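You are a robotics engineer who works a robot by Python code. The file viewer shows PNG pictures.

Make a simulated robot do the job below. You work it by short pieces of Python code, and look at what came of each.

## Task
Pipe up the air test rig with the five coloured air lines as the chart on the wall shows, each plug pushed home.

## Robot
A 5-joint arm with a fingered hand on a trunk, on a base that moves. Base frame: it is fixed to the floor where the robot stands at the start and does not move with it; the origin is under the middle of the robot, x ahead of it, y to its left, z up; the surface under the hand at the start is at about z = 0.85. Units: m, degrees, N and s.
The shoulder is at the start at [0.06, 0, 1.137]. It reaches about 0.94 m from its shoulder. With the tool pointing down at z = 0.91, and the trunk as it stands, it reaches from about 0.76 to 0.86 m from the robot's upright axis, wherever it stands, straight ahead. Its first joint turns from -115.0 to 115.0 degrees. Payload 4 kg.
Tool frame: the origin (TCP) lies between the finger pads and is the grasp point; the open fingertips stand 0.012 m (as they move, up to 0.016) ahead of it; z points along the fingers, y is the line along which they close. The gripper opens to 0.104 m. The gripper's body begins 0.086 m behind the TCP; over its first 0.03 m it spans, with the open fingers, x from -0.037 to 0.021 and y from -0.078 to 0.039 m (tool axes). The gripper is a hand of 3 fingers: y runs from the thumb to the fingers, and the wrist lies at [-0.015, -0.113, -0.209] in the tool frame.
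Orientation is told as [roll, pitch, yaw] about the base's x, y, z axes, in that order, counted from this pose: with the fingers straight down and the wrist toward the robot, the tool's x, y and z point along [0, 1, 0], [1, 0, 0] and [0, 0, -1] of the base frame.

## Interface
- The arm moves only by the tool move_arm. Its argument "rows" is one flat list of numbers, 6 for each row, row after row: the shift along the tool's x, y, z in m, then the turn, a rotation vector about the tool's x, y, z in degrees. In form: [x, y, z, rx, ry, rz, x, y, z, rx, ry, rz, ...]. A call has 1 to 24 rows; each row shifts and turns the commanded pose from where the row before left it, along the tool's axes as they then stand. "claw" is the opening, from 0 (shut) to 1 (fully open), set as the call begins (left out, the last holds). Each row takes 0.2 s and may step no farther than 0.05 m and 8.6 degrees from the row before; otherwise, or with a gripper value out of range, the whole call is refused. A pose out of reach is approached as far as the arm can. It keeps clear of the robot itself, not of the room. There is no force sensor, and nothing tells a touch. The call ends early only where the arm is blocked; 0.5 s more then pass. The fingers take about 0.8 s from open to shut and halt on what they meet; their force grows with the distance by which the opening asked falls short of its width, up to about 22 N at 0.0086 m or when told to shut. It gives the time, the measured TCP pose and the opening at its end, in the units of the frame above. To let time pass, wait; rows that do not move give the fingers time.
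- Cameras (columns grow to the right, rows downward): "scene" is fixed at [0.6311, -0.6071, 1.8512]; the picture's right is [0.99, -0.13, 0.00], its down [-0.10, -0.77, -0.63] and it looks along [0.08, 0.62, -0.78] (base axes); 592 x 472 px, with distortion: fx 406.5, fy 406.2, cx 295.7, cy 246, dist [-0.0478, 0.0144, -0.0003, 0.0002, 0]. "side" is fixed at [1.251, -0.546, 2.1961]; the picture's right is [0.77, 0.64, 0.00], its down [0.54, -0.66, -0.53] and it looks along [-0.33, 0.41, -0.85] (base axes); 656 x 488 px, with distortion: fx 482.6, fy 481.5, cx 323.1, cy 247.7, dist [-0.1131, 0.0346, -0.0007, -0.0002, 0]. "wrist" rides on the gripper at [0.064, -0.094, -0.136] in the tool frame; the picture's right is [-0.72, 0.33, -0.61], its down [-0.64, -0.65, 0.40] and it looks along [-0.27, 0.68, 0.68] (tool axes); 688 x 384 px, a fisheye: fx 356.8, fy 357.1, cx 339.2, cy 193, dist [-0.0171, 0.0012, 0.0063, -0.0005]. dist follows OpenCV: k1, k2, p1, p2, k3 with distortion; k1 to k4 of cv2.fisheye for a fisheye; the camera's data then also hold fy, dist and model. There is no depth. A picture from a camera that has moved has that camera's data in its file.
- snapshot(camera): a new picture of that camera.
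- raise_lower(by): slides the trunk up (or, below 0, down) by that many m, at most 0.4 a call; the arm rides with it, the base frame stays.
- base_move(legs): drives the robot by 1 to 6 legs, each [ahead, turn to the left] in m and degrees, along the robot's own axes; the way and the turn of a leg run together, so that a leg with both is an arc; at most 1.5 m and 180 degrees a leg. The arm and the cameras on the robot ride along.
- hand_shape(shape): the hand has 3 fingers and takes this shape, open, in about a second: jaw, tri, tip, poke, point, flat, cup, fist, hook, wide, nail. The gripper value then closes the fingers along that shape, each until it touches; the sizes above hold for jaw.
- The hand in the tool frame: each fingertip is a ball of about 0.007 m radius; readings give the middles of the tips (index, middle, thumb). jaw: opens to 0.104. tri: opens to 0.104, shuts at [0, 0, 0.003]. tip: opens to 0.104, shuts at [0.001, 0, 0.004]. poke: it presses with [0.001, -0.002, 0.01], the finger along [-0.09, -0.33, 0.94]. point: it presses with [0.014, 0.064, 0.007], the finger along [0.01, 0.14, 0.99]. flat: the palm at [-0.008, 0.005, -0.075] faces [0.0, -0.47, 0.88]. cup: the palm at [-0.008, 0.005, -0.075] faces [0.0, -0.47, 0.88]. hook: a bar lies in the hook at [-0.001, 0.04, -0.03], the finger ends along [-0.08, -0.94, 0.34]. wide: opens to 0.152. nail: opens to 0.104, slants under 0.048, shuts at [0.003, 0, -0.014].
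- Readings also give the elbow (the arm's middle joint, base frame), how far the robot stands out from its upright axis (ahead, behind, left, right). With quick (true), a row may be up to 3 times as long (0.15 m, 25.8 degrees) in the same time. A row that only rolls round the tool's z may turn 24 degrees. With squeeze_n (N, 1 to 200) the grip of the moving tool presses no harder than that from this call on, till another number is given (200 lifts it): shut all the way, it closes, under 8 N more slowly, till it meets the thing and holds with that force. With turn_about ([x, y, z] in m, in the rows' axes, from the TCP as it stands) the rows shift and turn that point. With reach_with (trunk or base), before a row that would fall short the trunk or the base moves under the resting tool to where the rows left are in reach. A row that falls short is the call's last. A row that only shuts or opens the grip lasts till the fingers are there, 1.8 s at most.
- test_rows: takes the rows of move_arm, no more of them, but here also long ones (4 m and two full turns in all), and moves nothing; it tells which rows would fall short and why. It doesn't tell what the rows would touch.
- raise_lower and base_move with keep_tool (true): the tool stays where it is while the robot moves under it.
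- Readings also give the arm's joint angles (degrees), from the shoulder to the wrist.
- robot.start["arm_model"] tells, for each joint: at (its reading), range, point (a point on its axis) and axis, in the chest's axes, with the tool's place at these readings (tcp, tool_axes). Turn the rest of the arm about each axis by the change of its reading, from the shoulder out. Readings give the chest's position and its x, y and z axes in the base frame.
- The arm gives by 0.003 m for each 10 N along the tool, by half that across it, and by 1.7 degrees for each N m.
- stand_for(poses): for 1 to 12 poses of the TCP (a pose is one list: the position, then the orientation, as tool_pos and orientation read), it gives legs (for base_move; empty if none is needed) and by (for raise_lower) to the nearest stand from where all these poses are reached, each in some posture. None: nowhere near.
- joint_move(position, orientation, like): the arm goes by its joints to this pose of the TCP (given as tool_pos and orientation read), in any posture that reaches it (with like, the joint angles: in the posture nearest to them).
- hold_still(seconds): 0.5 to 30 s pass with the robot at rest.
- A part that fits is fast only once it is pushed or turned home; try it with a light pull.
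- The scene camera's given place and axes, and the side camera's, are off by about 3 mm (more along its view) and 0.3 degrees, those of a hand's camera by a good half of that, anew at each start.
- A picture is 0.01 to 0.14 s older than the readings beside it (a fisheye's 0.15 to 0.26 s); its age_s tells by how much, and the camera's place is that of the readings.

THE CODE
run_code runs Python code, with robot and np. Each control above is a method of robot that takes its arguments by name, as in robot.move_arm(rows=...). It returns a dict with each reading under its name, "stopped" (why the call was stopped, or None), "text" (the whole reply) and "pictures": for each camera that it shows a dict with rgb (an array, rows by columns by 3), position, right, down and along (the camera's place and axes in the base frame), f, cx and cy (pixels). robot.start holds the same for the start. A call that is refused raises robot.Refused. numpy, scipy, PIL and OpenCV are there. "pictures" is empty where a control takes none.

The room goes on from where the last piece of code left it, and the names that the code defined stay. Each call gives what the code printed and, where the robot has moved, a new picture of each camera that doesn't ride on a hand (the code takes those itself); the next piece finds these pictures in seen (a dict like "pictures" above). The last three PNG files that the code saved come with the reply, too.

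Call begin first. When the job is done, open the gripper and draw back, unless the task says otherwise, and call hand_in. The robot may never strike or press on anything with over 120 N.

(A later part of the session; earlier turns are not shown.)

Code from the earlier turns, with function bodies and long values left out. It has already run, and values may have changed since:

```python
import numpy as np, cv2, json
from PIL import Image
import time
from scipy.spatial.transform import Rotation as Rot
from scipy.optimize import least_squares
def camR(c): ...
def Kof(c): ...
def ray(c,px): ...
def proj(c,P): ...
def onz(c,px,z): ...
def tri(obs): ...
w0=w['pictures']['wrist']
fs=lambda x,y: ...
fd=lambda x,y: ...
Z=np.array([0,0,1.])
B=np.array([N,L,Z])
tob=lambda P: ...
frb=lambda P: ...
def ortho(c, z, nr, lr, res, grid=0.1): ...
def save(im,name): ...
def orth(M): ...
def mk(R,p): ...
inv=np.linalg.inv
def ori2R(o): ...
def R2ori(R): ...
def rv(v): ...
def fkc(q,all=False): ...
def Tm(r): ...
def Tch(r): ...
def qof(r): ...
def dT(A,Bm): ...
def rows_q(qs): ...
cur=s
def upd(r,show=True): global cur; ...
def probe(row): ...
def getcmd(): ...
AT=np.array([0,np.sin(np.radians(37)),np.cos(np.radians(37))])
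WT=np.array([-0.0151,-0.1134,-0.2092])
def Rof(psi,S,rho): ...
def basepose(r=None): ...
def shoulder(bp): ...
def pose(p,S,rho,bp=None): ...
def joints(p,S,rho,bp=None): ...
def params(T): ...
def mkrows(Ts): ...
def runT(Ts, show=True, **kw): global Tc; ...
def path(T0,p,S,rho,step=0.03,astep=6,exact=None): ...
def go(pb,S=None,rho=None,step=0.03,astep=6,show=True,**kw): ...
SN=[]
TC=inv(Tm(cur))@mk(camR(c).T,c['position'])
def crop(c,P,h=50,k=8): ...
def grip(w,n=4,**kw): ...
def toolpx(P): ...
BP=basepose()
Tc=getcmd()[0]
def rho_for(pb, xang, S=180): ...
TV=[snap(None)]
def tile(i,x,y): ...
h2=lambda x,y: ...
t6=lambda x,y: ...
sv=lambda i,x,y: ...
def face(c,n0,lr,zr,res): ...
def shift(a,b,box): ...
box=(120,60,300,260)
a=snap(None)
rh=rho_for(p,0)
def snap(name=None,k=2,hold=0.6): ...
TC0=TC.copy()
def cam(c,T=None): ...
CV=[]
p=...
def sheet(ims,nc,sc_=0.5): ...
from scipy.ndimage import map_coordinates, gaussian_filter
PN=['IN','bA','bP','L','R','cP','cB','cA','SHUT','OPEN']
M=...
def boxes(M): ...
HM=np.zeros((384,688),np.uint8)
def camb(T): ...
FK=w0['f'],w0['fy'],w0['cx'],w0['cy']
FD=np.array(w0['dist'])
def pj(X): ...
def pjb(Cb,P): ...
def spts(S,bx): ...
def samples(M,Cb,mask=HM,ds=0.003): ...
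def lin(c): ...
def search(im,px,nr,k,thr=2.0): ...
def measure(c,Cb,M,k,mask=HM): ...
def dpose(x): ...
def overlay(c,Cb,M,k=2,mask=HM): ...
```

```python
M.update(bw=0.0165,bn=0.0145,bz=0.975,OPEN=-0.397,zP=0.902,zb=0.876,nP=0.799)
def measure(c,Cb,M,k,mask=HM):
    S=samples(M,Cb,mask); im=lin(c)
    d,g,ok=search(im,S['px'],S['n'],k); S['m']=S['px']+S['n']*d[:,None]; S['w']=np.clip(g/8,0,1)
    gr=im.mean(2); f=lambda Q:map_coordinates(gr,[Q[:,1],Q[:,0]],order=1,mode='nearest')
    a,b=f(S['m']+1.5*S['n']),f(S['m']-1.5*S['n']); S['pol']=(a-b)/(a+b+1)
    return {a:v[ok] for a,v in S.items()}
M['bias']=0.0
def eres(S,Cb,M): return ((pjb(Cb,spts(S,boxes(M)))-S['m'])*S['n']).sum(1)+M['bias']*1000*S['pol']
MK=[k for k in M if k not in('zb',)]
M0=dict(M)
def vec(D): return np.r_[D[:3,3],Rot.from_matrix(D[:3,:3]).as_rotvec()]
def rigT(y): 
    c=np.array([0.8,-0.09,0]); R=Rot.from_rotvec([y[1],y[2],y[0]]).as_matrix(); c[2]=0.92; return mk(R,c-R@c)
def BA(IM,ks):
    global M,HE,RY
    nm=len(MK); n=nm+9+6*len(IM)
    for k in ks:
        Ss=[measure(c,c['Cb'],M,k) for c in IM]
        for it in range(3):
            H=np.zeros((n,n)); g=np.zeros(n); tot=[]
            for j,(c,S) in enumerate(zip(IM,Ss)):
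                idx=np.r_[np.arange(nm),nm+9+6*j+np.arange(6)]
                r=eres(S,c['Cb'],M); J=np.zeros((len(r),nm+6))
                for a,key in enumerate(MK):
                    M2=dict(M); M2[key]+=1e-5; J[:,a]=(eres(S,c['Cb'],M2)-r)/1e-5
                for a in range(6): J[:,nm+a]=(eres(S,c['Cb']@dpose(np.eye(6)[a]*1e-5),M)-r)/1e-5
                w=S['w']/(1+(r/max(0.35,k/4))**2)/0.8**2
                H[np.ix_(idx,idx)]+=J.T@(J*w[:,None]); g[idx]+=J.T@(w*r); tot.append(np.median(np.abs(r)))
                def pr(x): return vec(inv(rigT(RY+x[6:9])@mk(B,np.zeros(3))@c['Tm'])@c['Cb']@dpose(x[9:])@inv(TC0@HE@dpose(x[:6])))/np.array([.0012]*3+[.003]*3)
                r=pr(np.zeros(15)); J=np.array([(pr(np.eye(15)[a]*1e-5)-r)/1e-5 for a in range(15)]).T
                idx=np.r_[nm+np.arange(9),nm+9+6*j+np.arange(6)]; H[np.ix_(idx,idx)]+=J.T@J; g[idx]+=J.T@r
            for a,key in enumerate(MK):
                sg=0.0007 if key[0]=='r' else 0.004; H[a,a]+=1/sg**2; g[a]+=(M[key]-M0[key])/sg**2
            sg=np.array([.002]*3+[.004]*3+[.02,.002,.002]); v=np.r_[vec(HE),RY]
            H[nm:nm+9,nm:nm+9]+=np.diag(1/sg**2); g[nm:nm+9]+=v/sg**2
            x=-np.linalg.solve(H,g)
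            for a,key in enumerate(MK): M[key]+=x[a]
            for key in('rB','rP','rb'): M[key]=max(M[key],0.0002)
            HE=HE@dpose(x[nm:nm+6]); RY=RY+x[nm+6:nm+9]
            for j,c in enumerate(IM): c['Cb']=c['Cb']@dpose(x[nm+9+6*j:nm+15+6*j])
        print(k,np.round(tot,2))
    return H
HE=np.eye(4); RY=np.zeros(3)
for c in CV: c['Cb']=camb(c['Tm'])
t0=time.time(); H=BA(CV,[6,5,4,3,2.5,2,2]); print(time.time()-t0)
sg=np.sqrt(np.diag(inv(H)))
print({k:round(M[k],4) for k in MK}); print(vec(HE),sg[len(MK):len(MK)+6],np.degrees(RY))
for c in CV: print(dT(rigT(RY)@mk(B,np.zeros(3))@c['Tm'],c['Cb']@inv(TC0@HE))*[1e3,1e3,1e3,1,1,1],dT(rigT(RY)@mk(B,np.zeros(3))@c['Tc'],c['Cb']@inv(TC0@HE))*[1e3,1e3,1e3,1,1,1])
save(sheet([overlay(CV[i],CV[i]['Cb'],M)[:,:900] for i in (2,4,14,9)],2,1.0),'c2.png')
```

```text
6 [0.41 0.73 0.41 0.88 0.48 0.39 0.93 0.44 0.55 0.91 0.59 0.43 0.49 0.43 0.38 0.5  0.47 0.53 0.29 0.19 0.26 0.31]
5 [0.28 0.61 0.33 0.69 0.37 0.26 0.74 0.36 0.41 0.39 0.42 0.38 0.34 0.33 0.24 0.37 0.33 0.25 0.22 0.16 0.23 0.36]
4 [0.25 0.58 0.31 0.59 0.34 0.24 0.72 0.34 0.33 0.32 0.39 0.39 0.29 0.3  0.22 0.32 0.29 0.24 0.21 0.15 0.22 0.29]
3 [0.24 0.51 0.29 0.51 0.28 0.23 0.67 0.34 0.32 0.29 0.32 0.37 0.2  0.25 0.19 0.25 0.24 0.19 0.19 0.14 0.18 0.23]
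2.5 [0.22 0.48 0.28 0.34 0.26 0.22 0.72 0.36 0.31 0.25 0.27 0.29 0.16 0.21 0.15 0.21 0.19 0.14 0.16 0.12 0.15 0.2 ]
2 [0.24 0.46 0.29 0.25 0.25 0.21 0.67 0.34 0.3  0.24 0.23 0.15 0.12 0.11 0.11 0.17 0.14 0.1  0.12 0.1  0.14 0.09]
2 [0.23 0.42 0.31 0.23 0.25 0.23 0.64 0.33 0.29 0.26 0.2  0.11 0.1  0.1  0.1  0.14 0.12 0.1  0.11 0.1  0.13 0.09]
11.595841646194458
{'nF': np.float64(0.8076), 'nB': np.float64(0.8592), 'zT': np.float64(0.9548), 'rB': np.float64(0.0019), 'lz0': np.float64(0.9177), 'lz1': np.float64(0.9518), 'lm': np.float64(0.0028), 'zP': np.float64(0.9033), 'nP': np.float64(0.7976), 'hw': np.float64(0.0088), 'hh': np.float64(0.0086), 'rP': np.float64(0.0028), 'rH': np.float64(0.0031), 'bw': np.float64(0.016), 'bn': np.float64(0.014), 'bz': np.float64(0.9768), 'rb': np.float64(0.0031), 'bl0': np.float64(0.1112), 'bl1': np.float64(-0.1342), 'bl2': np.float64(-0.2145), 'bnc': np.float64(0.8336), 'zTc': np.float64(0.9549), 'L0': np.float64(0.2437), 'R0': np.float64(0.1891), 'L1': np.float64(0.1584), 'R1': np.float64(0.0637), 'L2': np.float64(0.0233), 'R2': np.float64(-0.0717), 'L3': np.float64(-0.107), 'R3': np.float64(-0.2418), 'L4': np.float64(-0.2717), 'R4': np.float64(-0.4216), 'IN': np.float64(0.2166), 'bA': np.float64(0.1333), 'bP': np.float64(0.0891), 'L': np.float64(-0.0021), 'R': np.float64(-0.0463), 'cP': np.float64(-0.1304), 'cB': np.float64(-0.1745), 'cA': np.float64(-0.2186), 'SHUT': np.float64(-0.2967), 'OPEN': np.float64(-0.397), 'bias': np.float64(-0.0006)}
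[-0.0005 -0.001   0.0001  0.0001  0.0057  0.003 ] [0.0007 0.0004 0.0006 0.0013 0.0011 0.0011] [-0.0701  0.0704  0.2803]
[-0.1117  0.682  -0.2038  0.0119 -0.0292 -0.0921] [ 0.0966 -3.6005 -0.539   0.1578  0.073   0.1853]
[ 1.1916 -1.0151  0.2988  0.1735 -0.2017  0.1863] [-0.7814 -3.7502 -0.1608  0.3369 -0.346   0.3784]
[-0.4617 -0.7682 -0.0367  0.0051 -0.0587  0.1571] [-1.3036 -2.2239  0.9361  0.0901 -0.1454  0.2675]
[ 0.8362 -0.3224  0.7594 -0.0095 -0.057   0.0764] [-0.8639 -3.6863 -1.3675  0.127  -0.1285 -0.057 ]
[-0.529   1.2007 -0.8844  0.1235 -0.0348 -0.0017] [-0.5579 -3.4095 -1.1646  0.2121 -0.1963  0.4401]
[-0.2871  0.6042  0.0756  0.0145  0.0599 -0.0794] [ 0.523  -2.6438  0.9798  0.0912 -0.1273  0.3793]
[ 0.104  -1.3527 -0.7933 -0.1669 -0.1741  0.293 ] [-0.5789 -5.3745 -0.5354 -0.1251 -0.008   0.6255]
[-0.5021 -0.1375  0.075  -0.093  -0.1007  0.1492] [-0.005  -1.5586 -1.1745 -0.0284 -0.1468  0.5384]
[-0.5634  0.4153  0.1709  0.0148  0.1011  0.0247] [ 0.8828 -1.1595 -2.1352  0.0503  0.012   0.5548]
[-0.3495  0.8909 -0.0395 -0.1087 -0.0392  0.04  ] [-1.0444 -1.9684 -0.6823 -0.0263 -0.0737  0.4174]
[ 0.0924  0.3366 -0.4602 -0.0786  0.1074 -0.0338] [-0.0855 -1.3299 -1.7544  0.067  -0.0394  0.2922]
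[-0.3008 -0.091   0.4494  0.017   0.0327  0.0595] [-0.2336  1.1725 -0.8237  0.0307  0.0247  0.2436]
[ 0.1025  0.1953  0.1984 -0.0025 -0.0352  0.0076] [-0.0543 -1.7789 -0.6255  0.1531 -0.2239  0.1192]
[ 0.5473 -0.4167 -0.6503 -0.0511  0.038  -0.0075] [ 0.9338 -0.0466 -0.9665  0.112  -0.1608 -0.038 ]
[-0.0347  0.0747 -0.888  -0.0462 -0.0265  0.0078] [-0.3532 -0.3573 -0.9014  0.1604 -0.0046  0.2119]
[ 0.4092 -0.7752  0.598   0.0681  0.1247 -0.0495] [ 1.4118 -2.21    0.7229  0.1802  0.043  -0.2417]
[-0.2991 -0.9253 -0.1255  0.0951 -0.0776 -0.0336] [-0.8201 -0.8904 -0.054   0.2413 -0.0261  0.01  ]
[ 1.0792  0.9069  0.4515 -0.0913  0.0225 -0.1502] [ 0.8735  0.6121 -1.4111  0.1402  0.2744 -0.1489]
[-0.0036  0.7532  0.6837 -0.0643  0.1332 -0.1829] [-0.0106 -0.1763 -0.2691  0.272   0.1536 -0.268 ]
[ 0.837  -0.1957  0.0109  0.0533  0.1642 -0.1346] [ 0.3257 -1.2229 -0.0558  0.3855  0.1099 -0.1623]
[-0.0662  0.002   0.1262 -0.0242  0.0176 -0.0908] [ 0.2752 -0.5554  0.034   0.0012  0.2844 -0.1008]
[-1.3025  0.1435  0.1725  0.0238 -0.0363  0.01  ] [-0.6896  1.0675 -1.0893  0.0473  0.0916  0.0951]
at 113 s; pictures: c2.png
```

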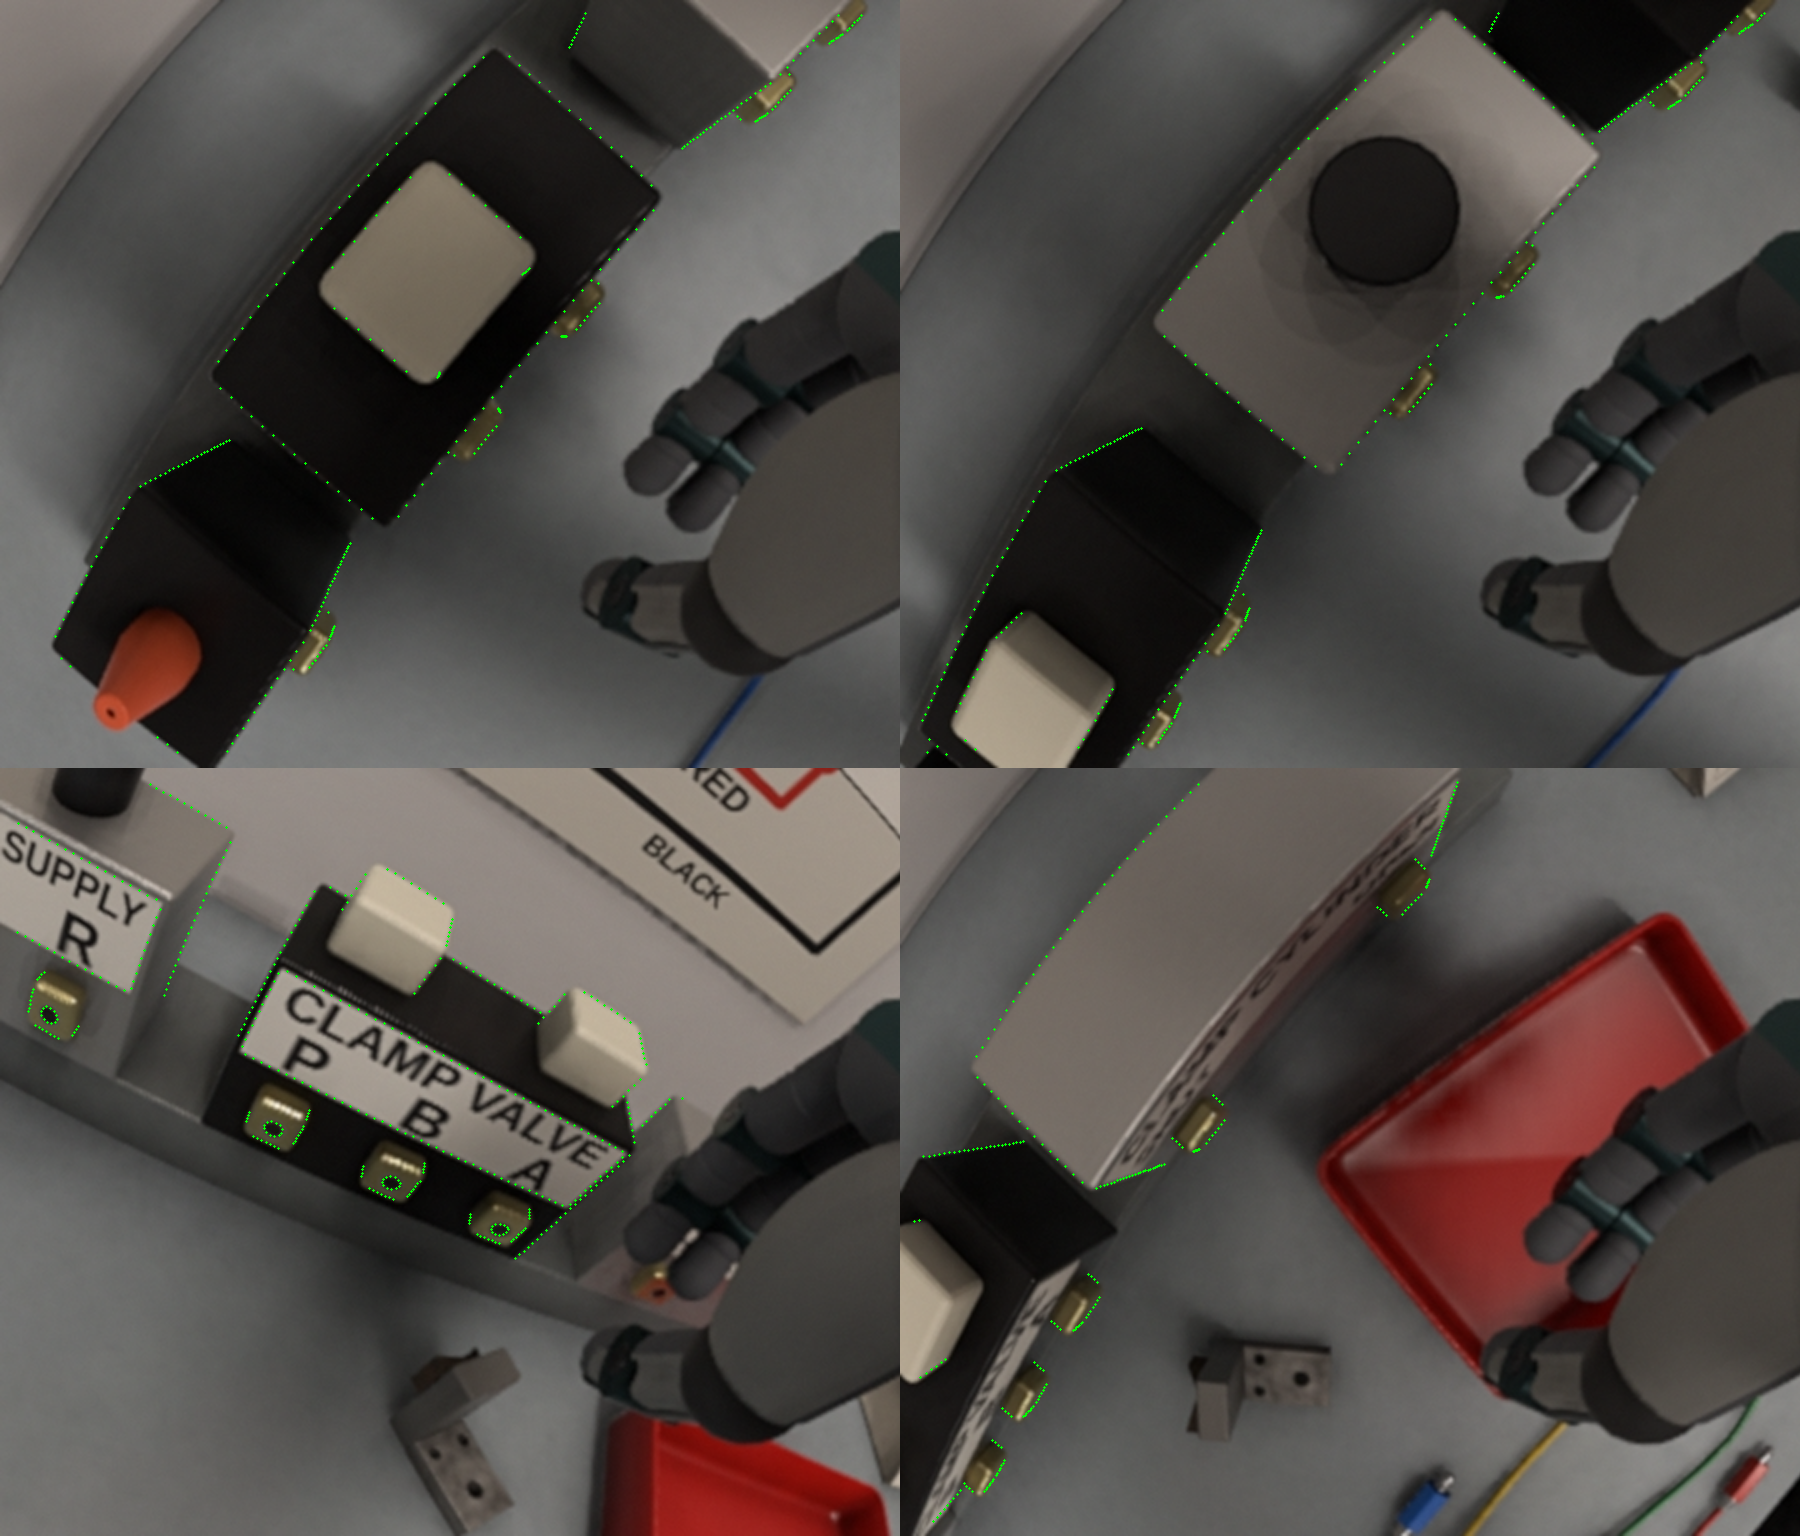

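```python
TC=TC0@HE
RG=rigT(RY)@mk(B,np.zeros(3))     # base -> rig frame
def camb(T): return RG@T@TC
def rayb(Cb,px):
    q=cv2.fisheye.undistortPoints(np.array(px,float).reshape(-1,1,2),Kof(w0),FD).reshape(-1,2); d=np.c_[q,np.ones(len(q))]@Cb[:3,:3].T
    d/=np.linalg.norm(d,axis=1,keepdims=True); return d[0] if np.ndim(px)==1 else d
def trib(obs):
    A=np.zeros((3,3)); b=np.zeros(3)
    for Cb,px in obs:
        d=rayb(Cb,px); Mx=np.eye(3)-np.outer(d,d); A+=Mx; b+=Mx@Cb[:3,3]
    P=np.linalg.solve(A,b); return P,[round(float(np.linalg.norm(pjb(Cb,P)-px)),1) for Cb,px in obs]
def colmask(rgb,col):
    x=rgb.astype(np.float32); r,g,b=x[...,0],x[...,1],x[...,2]
    return {'blue':(b-r)/(b+r+10),'red':(r-g)/(r+g+10),'green':(g-r)/(g+r+10),'yellow':(r+g-2*b)/(r+g+2*b+20),'black':(45-x.mean(2))/45}[col]
PV=[]
for p,S,rho in (([0.66,0.22,0.93],150,-10),([0.62,0.21,0.885],143,0),([0.60,0.23,0.89],160,40),([0.60,0.27,0.89],180,90),([0.64,0.21,0.89],160,-40),([0.66,0.19,0.90],130,0)):
    go(p,S,rho,show=False); c=snap(); c['Cb']=camb(c['Tm']); PV.append(c)
go([0.62,0.15,0.97],143,0)
def cropb(c,P,h=45,k=6):
    px=pjb(c['Cb'],np.asarray(P)); x0,y0=int(round(px[0]))-h,int(round(px[1]))-h
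    im=np.array(Image.fromarray(c['rgb']).crop((x0,y0,x0+2*h,y0+2*h)).resize((2*h*k,2*h*k),Image.BICUBIC))
    return np.clip(im*1.5,0,255).astype(np.uint8),(x0,y0)
cr=[cropb(c,[0.63,0.268,0.86]) for c in PV]; print([x[1] for x in cr]); save(sheet([x[0] for x in cr],3,1.0),'c.png')
```

```text
t 134.6 tcp(b) [0.6202 0.1502 0.969 ] ori [0.3, 0.0, 51.2] q [-15.6  16.7 129.2  -3.3   0.4] open 0.0198 base(b) [0.1001 0.0024] 0.4 chz 1.137  
[(150, 181), (209, 140), (226, 155), (255, 154), (252, 111), (112, 164)]
at 135 s; pictures: scene, side, c.png
```

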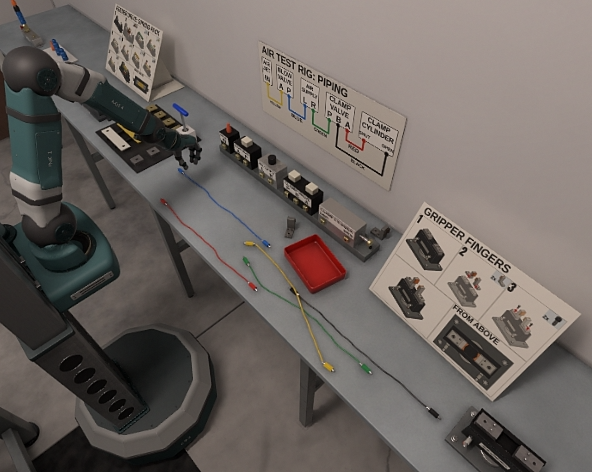

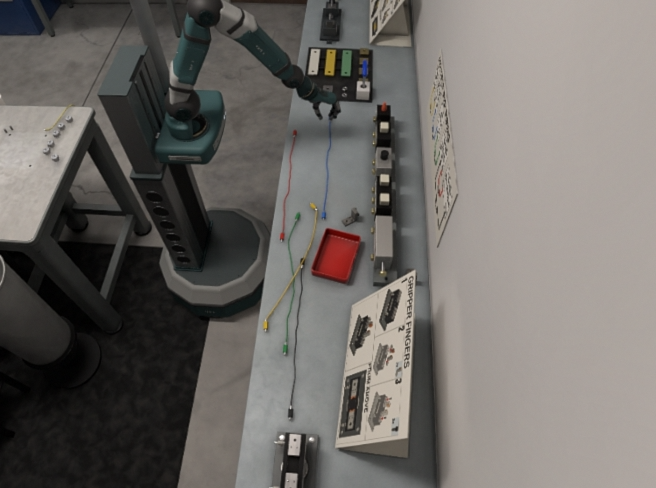

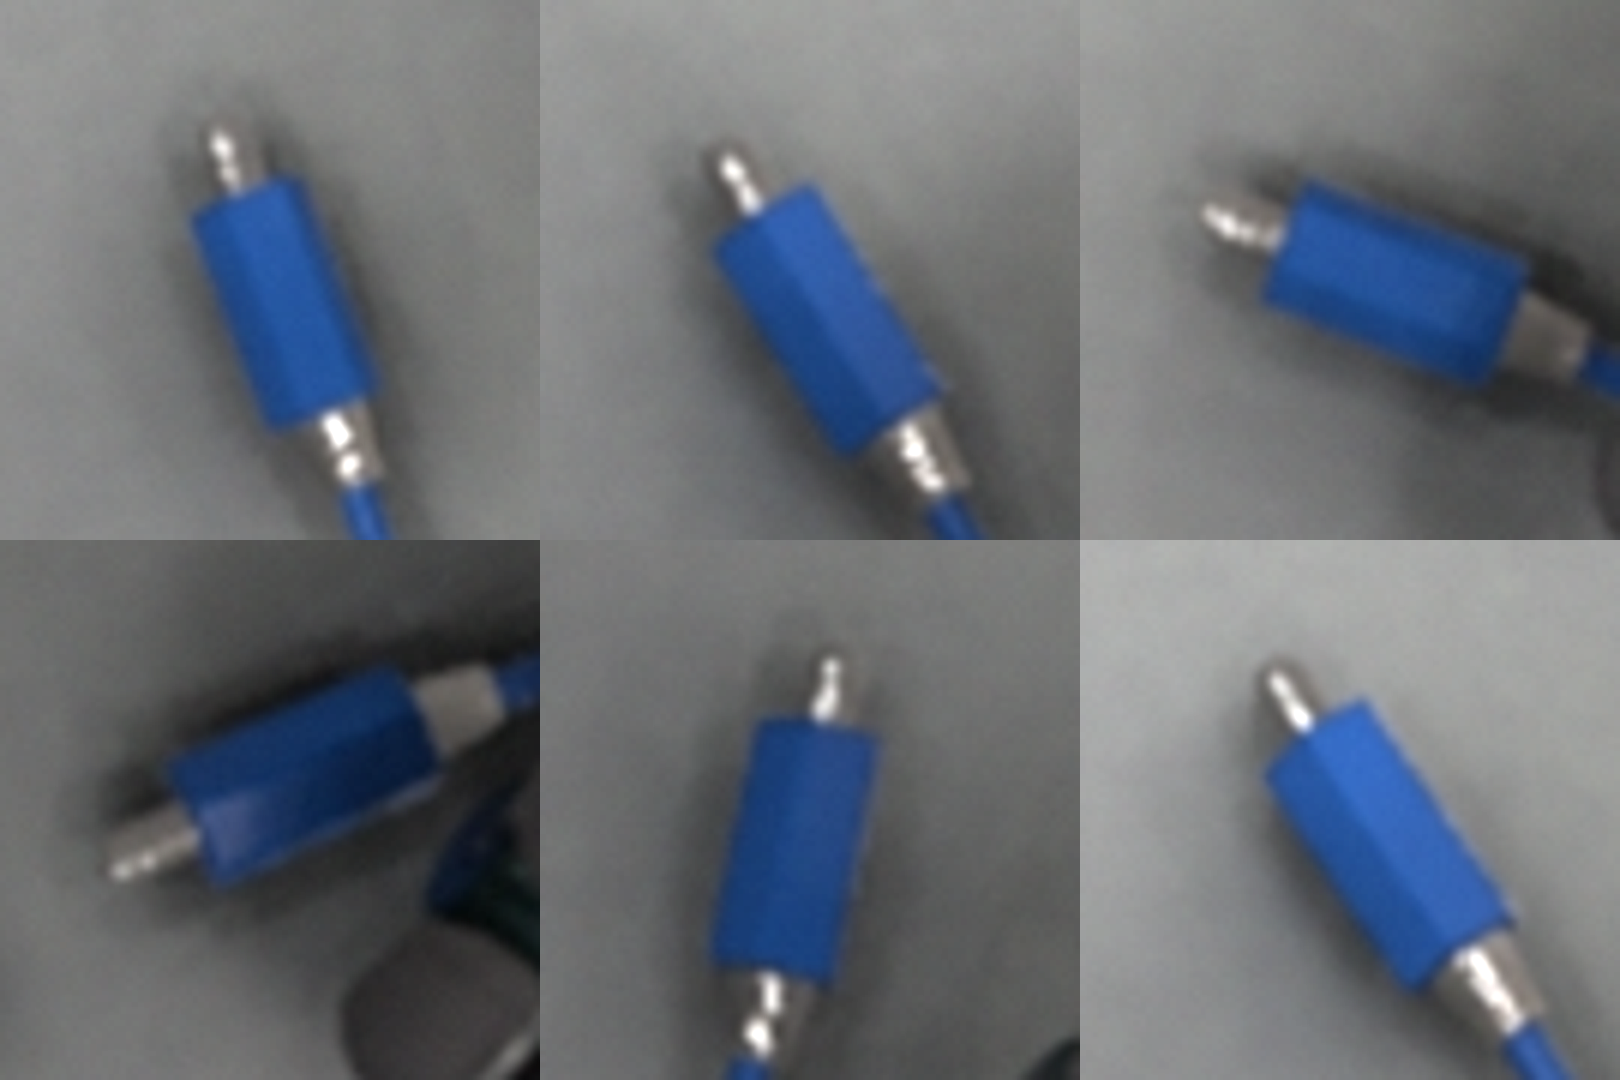

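```python
from scipy.spatial import ConvexHull
def hexv(R,Lb,roll):
    a=np.arange(6)*np.pi/3+roll; r=np.c_[np.zeros(6),R*np.cos(a),R*np.sin(a)]
    return np.vstack([r+[Lb/2,0,0],r-[Lb/2,0,0]])
def plugR(yaw,pitch): return Rot.from_euler('ZY',[yaw,pitch]).as_matrix()
def chroma(c,col):
    x=lin(c); r,g,b=x[...,0],x[...,1],x[...,2]
    v={'blue':b-r,'red':r-g,'green':g-r,'yellow':(r+g)/2-b,'black':-x.mean(2)}[col]
    return v
def search1(im,px,nr,k):
    # falling edge along nr
    ts=np.arange(-k-1,k+1.01,0.25); Q=px[:,None]+nr[:,None]*ts[None,:,None]
    V=map_coordinates(im,[Q[...,1],Q[...,0]],order=1,mode='nearest'); g=-(V[:,6:]-V[:,:-6])/1.5; tt=ts[3:-3]
    j=g.argmax(1); a=np.arange(len(px)); ok=(j>1)&(j<len(tt)-2); j=np.clip(j,2,len(tt)-3)
    den=g[a,j-2]-2*g[a,j]+g[a,j+2]; off=np.clip(0.5*(g[a,j-2]-g[a,j+2])/np.minimum(den,-1e-6),-1,1)*0.5
    return tt[j]+off,g[a,j],ok&(g[a,j]>2.5)
def hexmeas(c,Cb,V,col,k):
    px=pjb(Cb,V); h=ConvexHull(px).vertices; A=[];Bi=[];T=[];Nn=[]
    for a,b in zip(h,np.roll(h,-1)):
        d=px[b]-px[a]; ln=np.linalg.norm(d); n=max(1,int(ln/1.5))
        if ln<2: continue
        for t in (np.arange(n)+1)/(n+1): A.append(a);Bi.append(b);T.append(t);Nn.append([d[1]/ln,-d[0]/ln])
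    S=dict(a=np.array(A),b=np.array(Bi),t=np.array(T)[:,None],n=np.array(Nn)); p=pjb(Cb,V[S['a']]*(1-S['t'])+V[S['b']]*S['t'])
    d,g,ok=search1(chroma(c,col),p,S['n'],k); S['m']=p+S['n']*d[:,None]; S['g']=g
    ok&=g>0.35*np.percentile(g,75)
    return {a:v[ok] for a,v in S.items()}
def hexres(S,Cb,V): return ((pjb(Cb,V[S['a']]*(1-S['t'])+V[S['b']]*S['t'])-S['m'])*S['n']).sum(1)
def VV(x): return hexv(x[6],x[7],x[5])@plugR(x[3],x[4]).T+x[:3]
x=np.array([0.63,0.268,0.86,np.pi/2,0,0,0.0065,0.024]); dx=np.zeros((6,3))
for k in (8,6,4,3,2,2):
    Ss=[hexmeas(c,c['Cb'],VV(x)+dx[i],'blue',k) for i,c in enumerate(PV)]
    def f(y):
        d=y[8:].reshape(6,3)
        return np.r_[np.concatenate([hexres(S,c['Cb'],VV(y)+d[i]) for i,(c,S) in enumerate(zip(PV,Ss))])/0.5,d.ravel()/0.001]
    so=least_squares(f,np.r_[x,dx.ravel()],loss='soft_l1',x_scale='jac'); x=so.x[:8]; dx=so.x[8:].reshape(6,3)
    print(x[:3],np.degrees(x[3:6]),x[6:],np.median(np.abs(so.fun))*.5)
print(dx*1000)
ims=[]
for i,c in enumerate(PV):
    im,o=cropb(c,[0.63,0.268,0.86]); V=VV(x)+dx[i]; q=((pjb(c['Cb'],V)-o+.5)*6-.5).astype(int)
    for j in range(6):
        for a,b in((j,(j+1)%6),(j+6,(j+1)%6+6),(j,j+6)): cv2.line(im,tuple(map(int,q[a])),tuple(map(int,q[b])),(255,255,0),1)
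    for t in (0.016,0.018,0.020,0.022,0.024,-0.02):
        p=((pjb(c['Cb'],x[:3]+dx[i]+plugR(x[3],x[4])[:,0]*t)-o+.5)*6-.5); cv2.circle(im,(int(p[0]),int(p[1])),2,(255,0,0),-1)
    ims.append(im)
save(sheet(ims,3,1.0),'c2.png')
```

```text
[0.6311 0.2644 0.8577] [90.942  -1.0687 -2.5918] [0.0066 0.0233] 0.13069607926481355
[0.631  0.2643 0.857 ] [91.5751 -1.868  -1.9463] [0.0066 0.023 ] 0.16425973560256812
[0.6309 0.2643 0.857 ] [91.7079 -2.0855 -1.2161] [0.0066 0.023 ] 0.1645426135917287
[0.6309 0.2643 0.857 ] [91.7273 -2.1316 -1.1731] [0.0066 0.023 ] 0.1729149823334398
[0.6309 0.2643 0.857 ] [91.7287 -2.1461 -1.19  ] [0.0066 0.023 ] 0.17279290877277784
[0.6309 0.2643 0.857 ] [91.7348 -2.149  -1.1807] [0.0066 0.023 ] 0.1738538545927069
[[-0.9763  0.1149  3.5983]
 [-0.4199 -0.4127  0.2067]
 [-0.4027 -0.2064  3.9021]
 [ 0.6571 -1.6263 -2.747 ]
 [-0.033   0.8091 -0.4306]
 [ 2.8351  0.9594 -1.3307]]
at 135 s; pictures: c2.png
```

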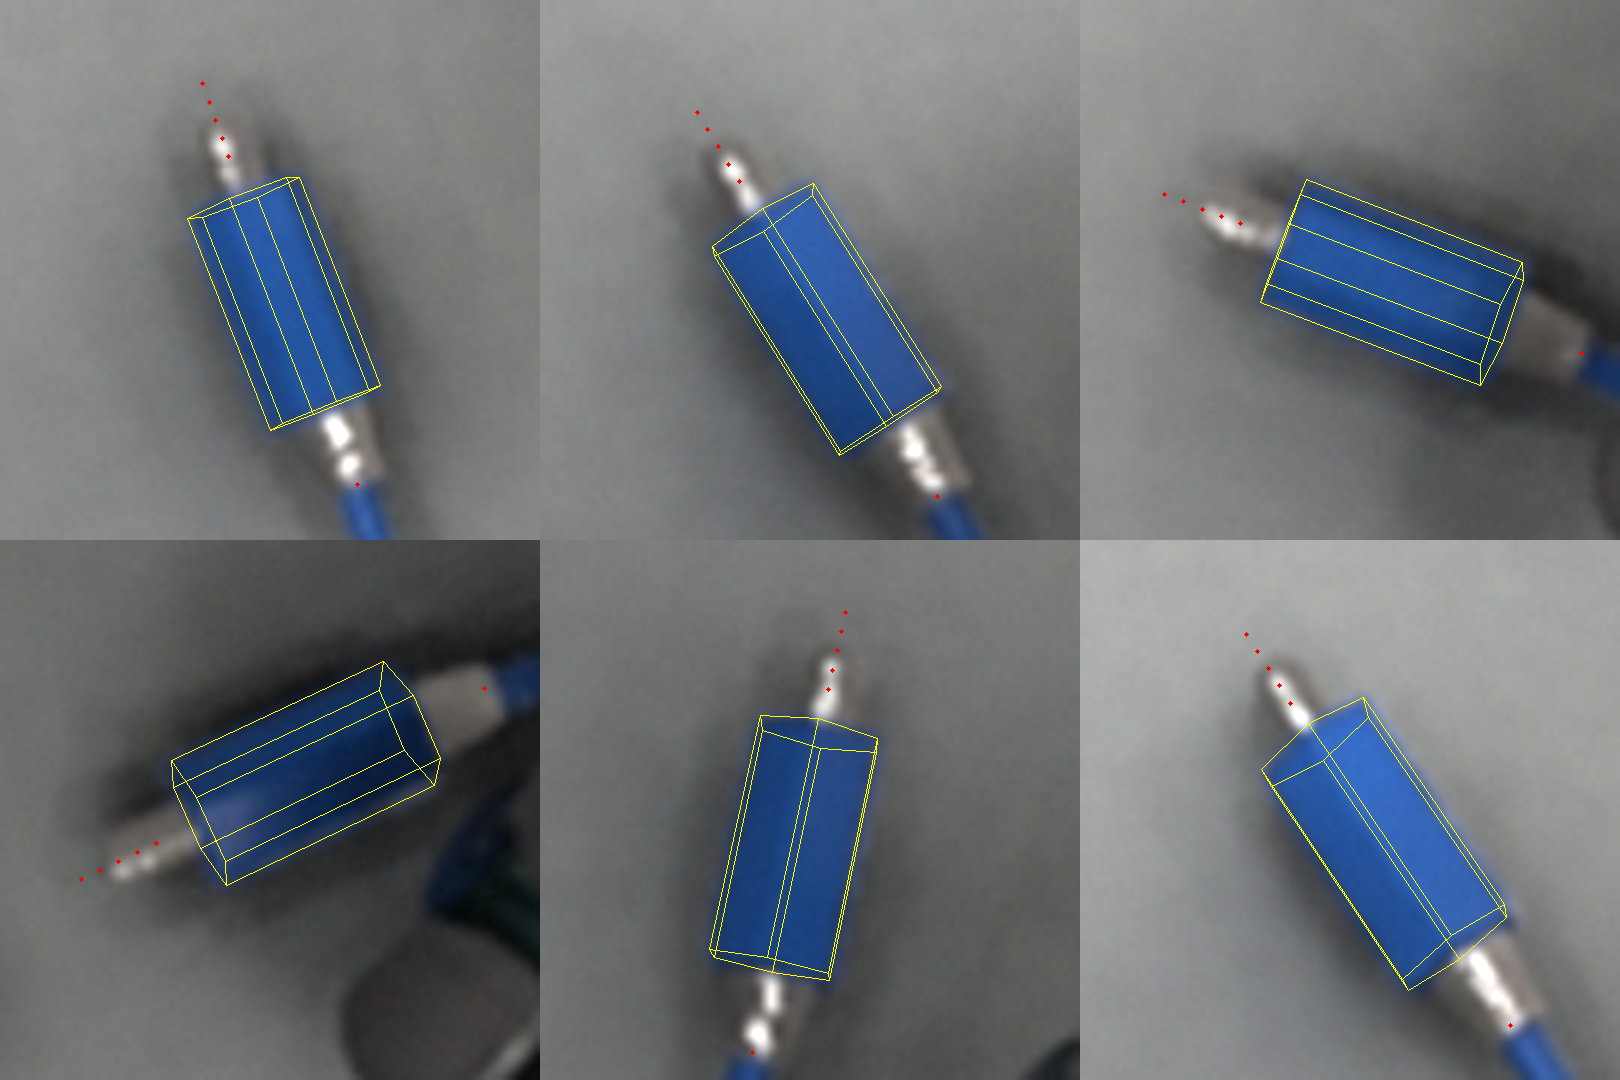

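```python
RH,LB,LT=0.0066,0.023,0.0195; ZP=0.856
BB=mk(B,np.zeros(3))
def grasp_pose(pb,yaw,phi=3.0,th=2.0,xoff=0.002,dz=0.0):
    x=np.array([np.cos(np.radians(yaw)),np.sin(np.radians(yaw)),0]); z=-Z; y=np.cross(z,x)
    R=np.array([x,y,z]).T@rv([0,phi,0])@rv([-th,0,0])
    p=np.array([pb[0],pb[1],ZP+0.0013+dz])-x*xoff-R@np.array([0,0,0.0037])
    return inv(BB)@mk(R,p)
def stand_l(pb,yaw,nb=0.10,hd=0,phi=3.0):
    T=BB@grasp_pose(pb,yaw,phi); W=T[:3,3]+T[:3,:3]@WT; a=T[:3,:3]@AT
    nsh=nb+0.06*np.cos(np.radians(hd)); return W[1]-(W[0]-nsh)*a[1]/a[0]-0.06*np.sin(np.radians(hd))
def grasp_params(pb,yaw,dz=0.0,bp=None,**kw):
    bp=BP if bp is None else bp
    def lat(phi):
        T=grasp_pose(pb,yaw,phi,dz=dz,**kw); d=T[:3,3]+T[:3,:3]@WT-shoulder(bp); a=T[:3,:3]@AT; return (d[0]*a[1]-d[1]*a[0])/np.hypot(d[0],d[1])
    from scipy.optimize import brentq
    phi=brentq(lat,-50,50); T=grasp_pose(pb,yaw,phi,dz=dz,**kw); return params(T),phi
T=BB@grasp_pose([0.631,0.264],91.7); print(T, stand_l([0.631,0.264],91.7))
def bpos():
    x,y,h=cur['robot x, y, heading']; return np.r_[tob([x,y,0])[:2],(h-35.4+180)%360-180]
def resync():
    global Tc,BP
    BP=basepose(); Tc=getcmd()[0]
def drive(n,l,hd=0,keep=False):
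    for i in range(2):
        b=bpos(); d=np.array([n,l])-b[:2]; dist=np.linalg.norm(d)
        if dist<(0.012 if i else 0.004): break
        a=np.degrees(np.arctan2(d[1],d[0])); t=(a-b[2]+180)%360-180
        if abs(t)>100 or (i and abs(t)>90): t=(t+360)%360-180; dist=-dist
        r=upd(robot.base_move(legs=[[0,float(t)],[float(dist),0]],keep_tool=keep),False)
        if r['stopped']: resync(); return
        break
    b=bpos(); upd(robot.base_move(legs=[[0,float((hd-b[2]+180)%360-180)]],keep_tool=keep)); resync()
go([0.56,0.0,1.12],165,0)
drive(0.10,stand_l([0.631,0.264],91.7))
print(grasp_params([0.631,0.264],91.7))
```

```text
[[-0.0296  0.999   0.0333  0.6309]
 [ 0.9982  0.0278  0.0533  0.2618]
 [ 0.0523  0.0349 -0.998   0.861 ]
 [ 0.      0.      0.      1.    ]] 0.19924444203841696
t 137.3 tcp(b) [ 0.5597 -0.      1.1214] ori [0.0, 22.1, 32.8] q [  2.7  -1.2 116.7  49.4   0.3] open 0.0198 base(b) [0.1001 0.0024] 0.4 chz 1.1371  
t 147.6 tcp(b) [0.553  0.1956 1.1204] ori [-0.4, 22.0, 31.8] q [  2.9  -0.3 116.   49.4   0.2] open 0.0198 base(b) [0.0949 0.1963] -0.3 chz 1.138  
((array([0.3626, 0.5789, 0.861 ]), np.float64(140.88694934564512), np.float64(5.142132275157776)), 3.2413029099813144)
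at 148 s; pictures: scene, side
```

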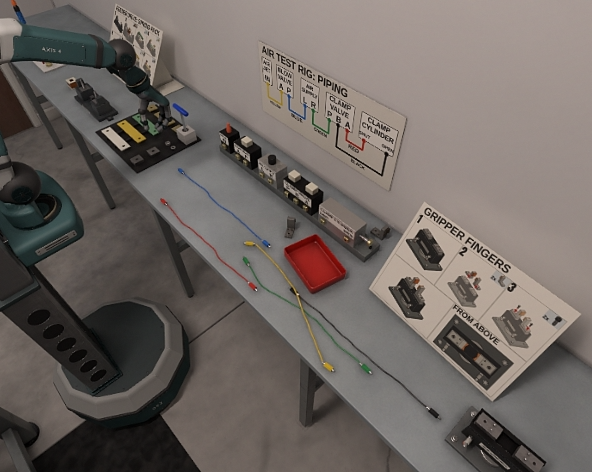

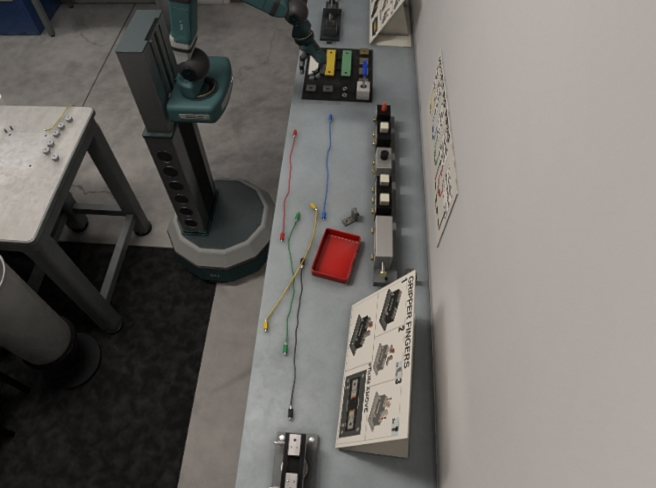

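```python
def findplug(c,col,guess,yaw,ks=(10,7,5,3,2,2),z=None,show=None):
    Cb=BB@c['Tm']@TC; z=ZP if z is None else z
    V=lambda x:hexv(RH,LB,0)@plugR(x[2],0).T+[x[0],x[1],z]
    x=np.array([guess[0],guess[1],np.radians(yaw)])
    # coarse search on the colour image
    ch=chroma(c,col); best=None
    gi=np.array([[a,b,0] for a in np.linspace(-.009,.009,5) for b in (-.0035,0,.0035)]); go_=np.array([[a,b,0] for a in np.linspace(-.009,.009,5) for b in (-.009,.009)]+[[a,b,0] for a in(-.015,.015) for b in(-.004,0,.004)])
    D=np.array([[a,b,0] for a in np.arange(-.016,.0161,.001) for b in np.arange(-.016,.0161,.001)])
    for dy in range(-24,25,6):
        R=plugR(x[2]+np.radians(dy),0); f=lambda g:map_coordinates(ch,pjb(Cb,(g@R.T)[None]+D[:,None]+[x[0],x[1],z]).transpose(2,0,1)[::-1],order=1,mode='nearest').mean(1)
        sc_=f(gi)-f(go_); j=sc_.argmax()
        if best is None or sc_[j]>best[0]: best=(sc_[j],x+[D[j,0],D[j,1],np.radians(dy)])
    x=best[1]
    for k in (3,2,2):
        S=hexmeas(c,Cb,V(x),col,k); so=least_squares(lambda y:hexres(S,Cb,V(y))/0.3,x,loss='cauchy',x_scale=[1e-3,1e-3,.05]); x=so.x
    print('plug',col,x[:2],round(np.degrees(x[2]),1),'res',round(np.median(np.abs(so.fun))*.3,2),len(so.fun))
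    if show: save(drawhex(c,Cb,V(x)),show)
    return x[:2],np.degrees(x[2])
def drawhex(c,Cb,V,h=60,k=6,wire=True):
    c=dict(c); c['Cb']=Cb; im,o=cropb(c,V.mean(0),h,k); raw=im.copy(); q=((pjb(Cb,V)-o+.5)*k-.5).round().astype(int)
    for j in range(6):
        for a,b in((j,(j+1)%6),(j+6,(j+1)%6+6),(j,j+6)): cv2.line(im,tuple(map(int,q[a])),tuple(map(int,q[b])),(255,0,255),1)
    ax=(V[:6].mean(0)-V[6:].mean(0))/LB; p=((pjb(Cb,V.mean(0)+ax*LT)-o+.5)*k-.5); cv2.circle(im,(int(p[0]),int(p[1])),3,(0,255,0),-1)
    return np.hstack([raw,im])
def gop(a,off=(0,0,0),**kw): return go(tob(a[0])+np.array(off),a[1],a[2],**kw)
pb,yw=np.array([0.631,0.264]),91.7
a,phi=grasp_params(pb,yw); gop(a,(0,-0.015,0.10),show=False); grip(0.032)
gop(a,(0,-0.02,0.025)); c=snap('w.png'); pb,yw=findplug(c,'blue',pb,yw,show='c.png'); print(dT(Tc,c['Tm']))
```

```text
open 0.0313 [[0.0052, 0.0231, 0.0041], [-0.0106, 0.0233, 0.0039], [-0.0008, -0.0237, 0.0029]]
t 152.6 tcp(b) [0.6307 0.2419 0.8866] ori [3.0, -2.1, 34.1] q [ -3.   30.  130.3 -19.5   5.1] open 0.0313 base(b) [0.0944 0.1963] -0.3 chz 1.1367  
plug blue [0.6311 0.2643] 90.4 res 0.35 78
[ 0.0002  0.0004 -0.0016 -0.0426 -0.2874  0.7074]
at 153 s; pictures: scene, side, w.png, c.png
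```

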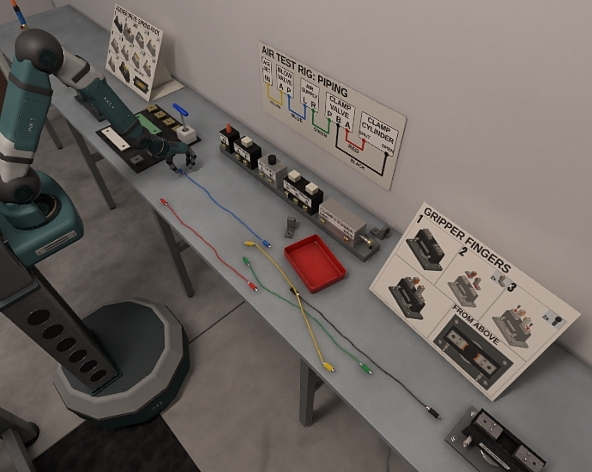

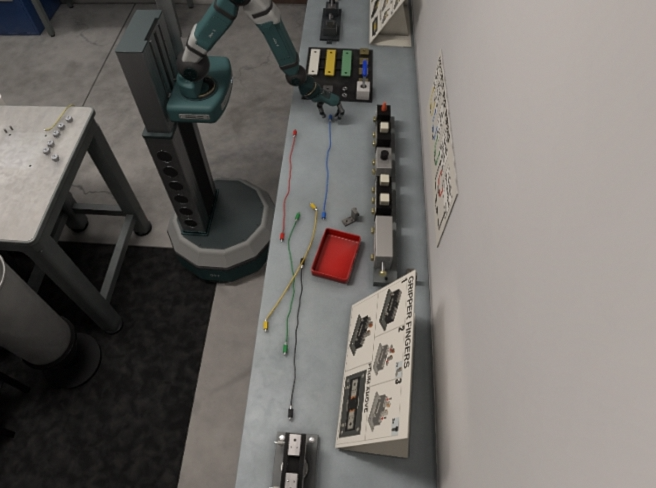

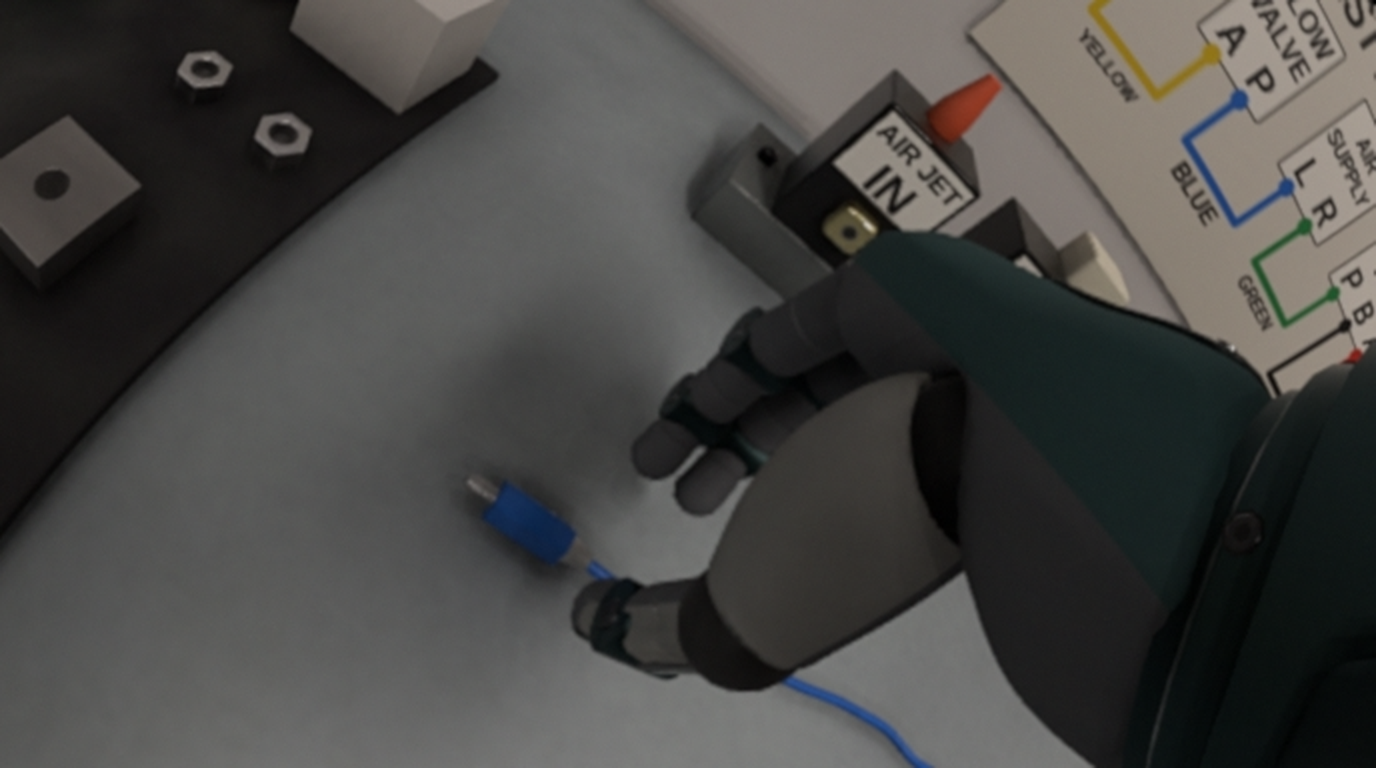

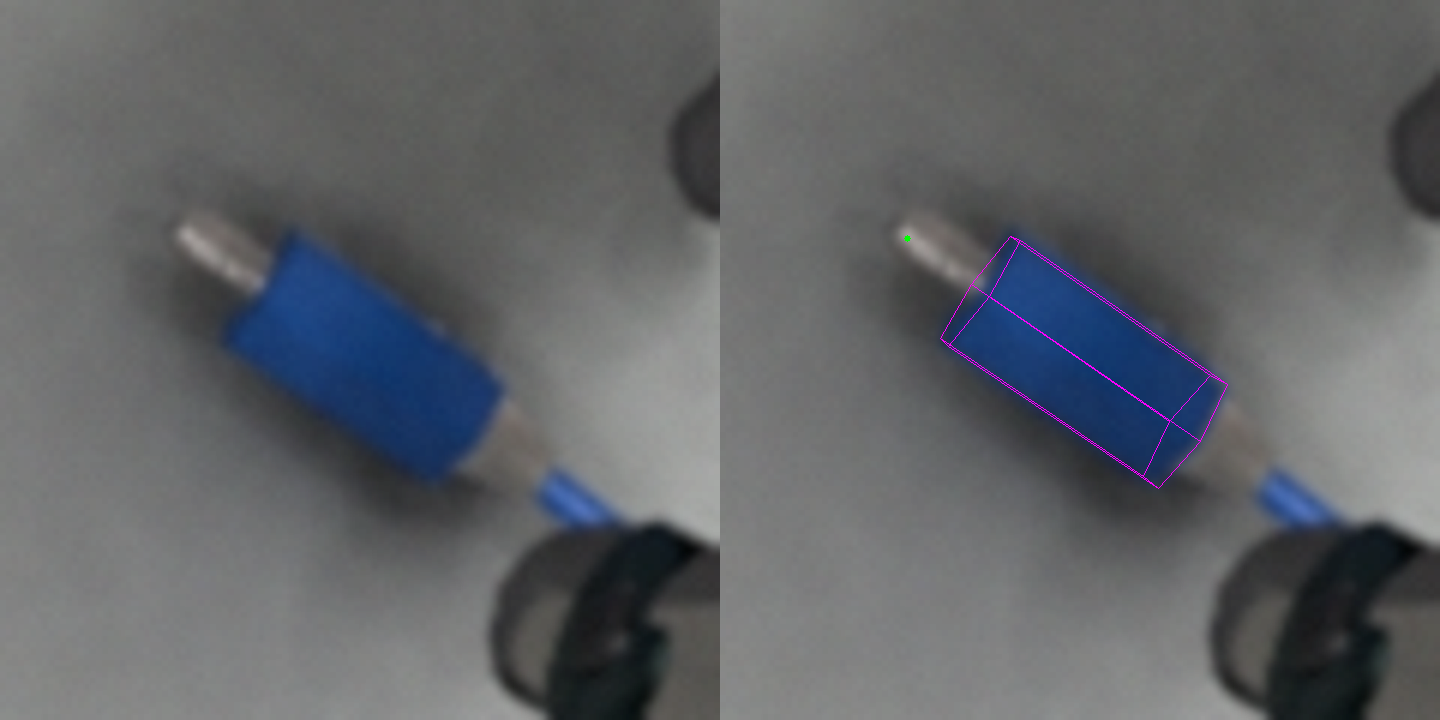

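```python
a,phi=grasp_params(pb,yw); print(phi)
gop(a,(0,0,0.02),show=False); gop(a,(0,0,0.006),step=0.007,show=False); c=snap(); e=tob(a[0])+[0,0,0.006]-tob(c['Tm'][:3,3]); print(e)
findplug(c,'blue',pb,yw,show='c.png')
off=e.copy()
gop(a,off+[0,0,0.001],step=0.003,show=False); c=snap(); print(tob(a[0])-tob(c['Tm'][:3,3]),cur['fingertips'],(BB@c['Tm']@np.c_[c['ft'],np.ones(3)].T).T)
findplug(c,'blue',pb,yw,show='c2.png')
```

```text
4.23365360041329
[-0.001  -0.0005 -0.0017]
plug blue [0.6318 0.2627] 90.6 res 0.14 69
[-0.0011  0.0001 -0.0024] [[0.0052, 0.0231, 0.0041], [-0.0106, 0.0233, 0.0039], [-0.0008, -0.0237, 0.0029]] [[0.6553 0.2673 0.8604 1.    ]
 [0.6555 0.2515 0.8596 1.    ]
 [0.6085 0.2613 0.8597 1.    ]]
plug blue [0.6331 0.2638] 90.7 res 0.13 77
at 157 s; pictures: scene, side, c.png, c2.png
```

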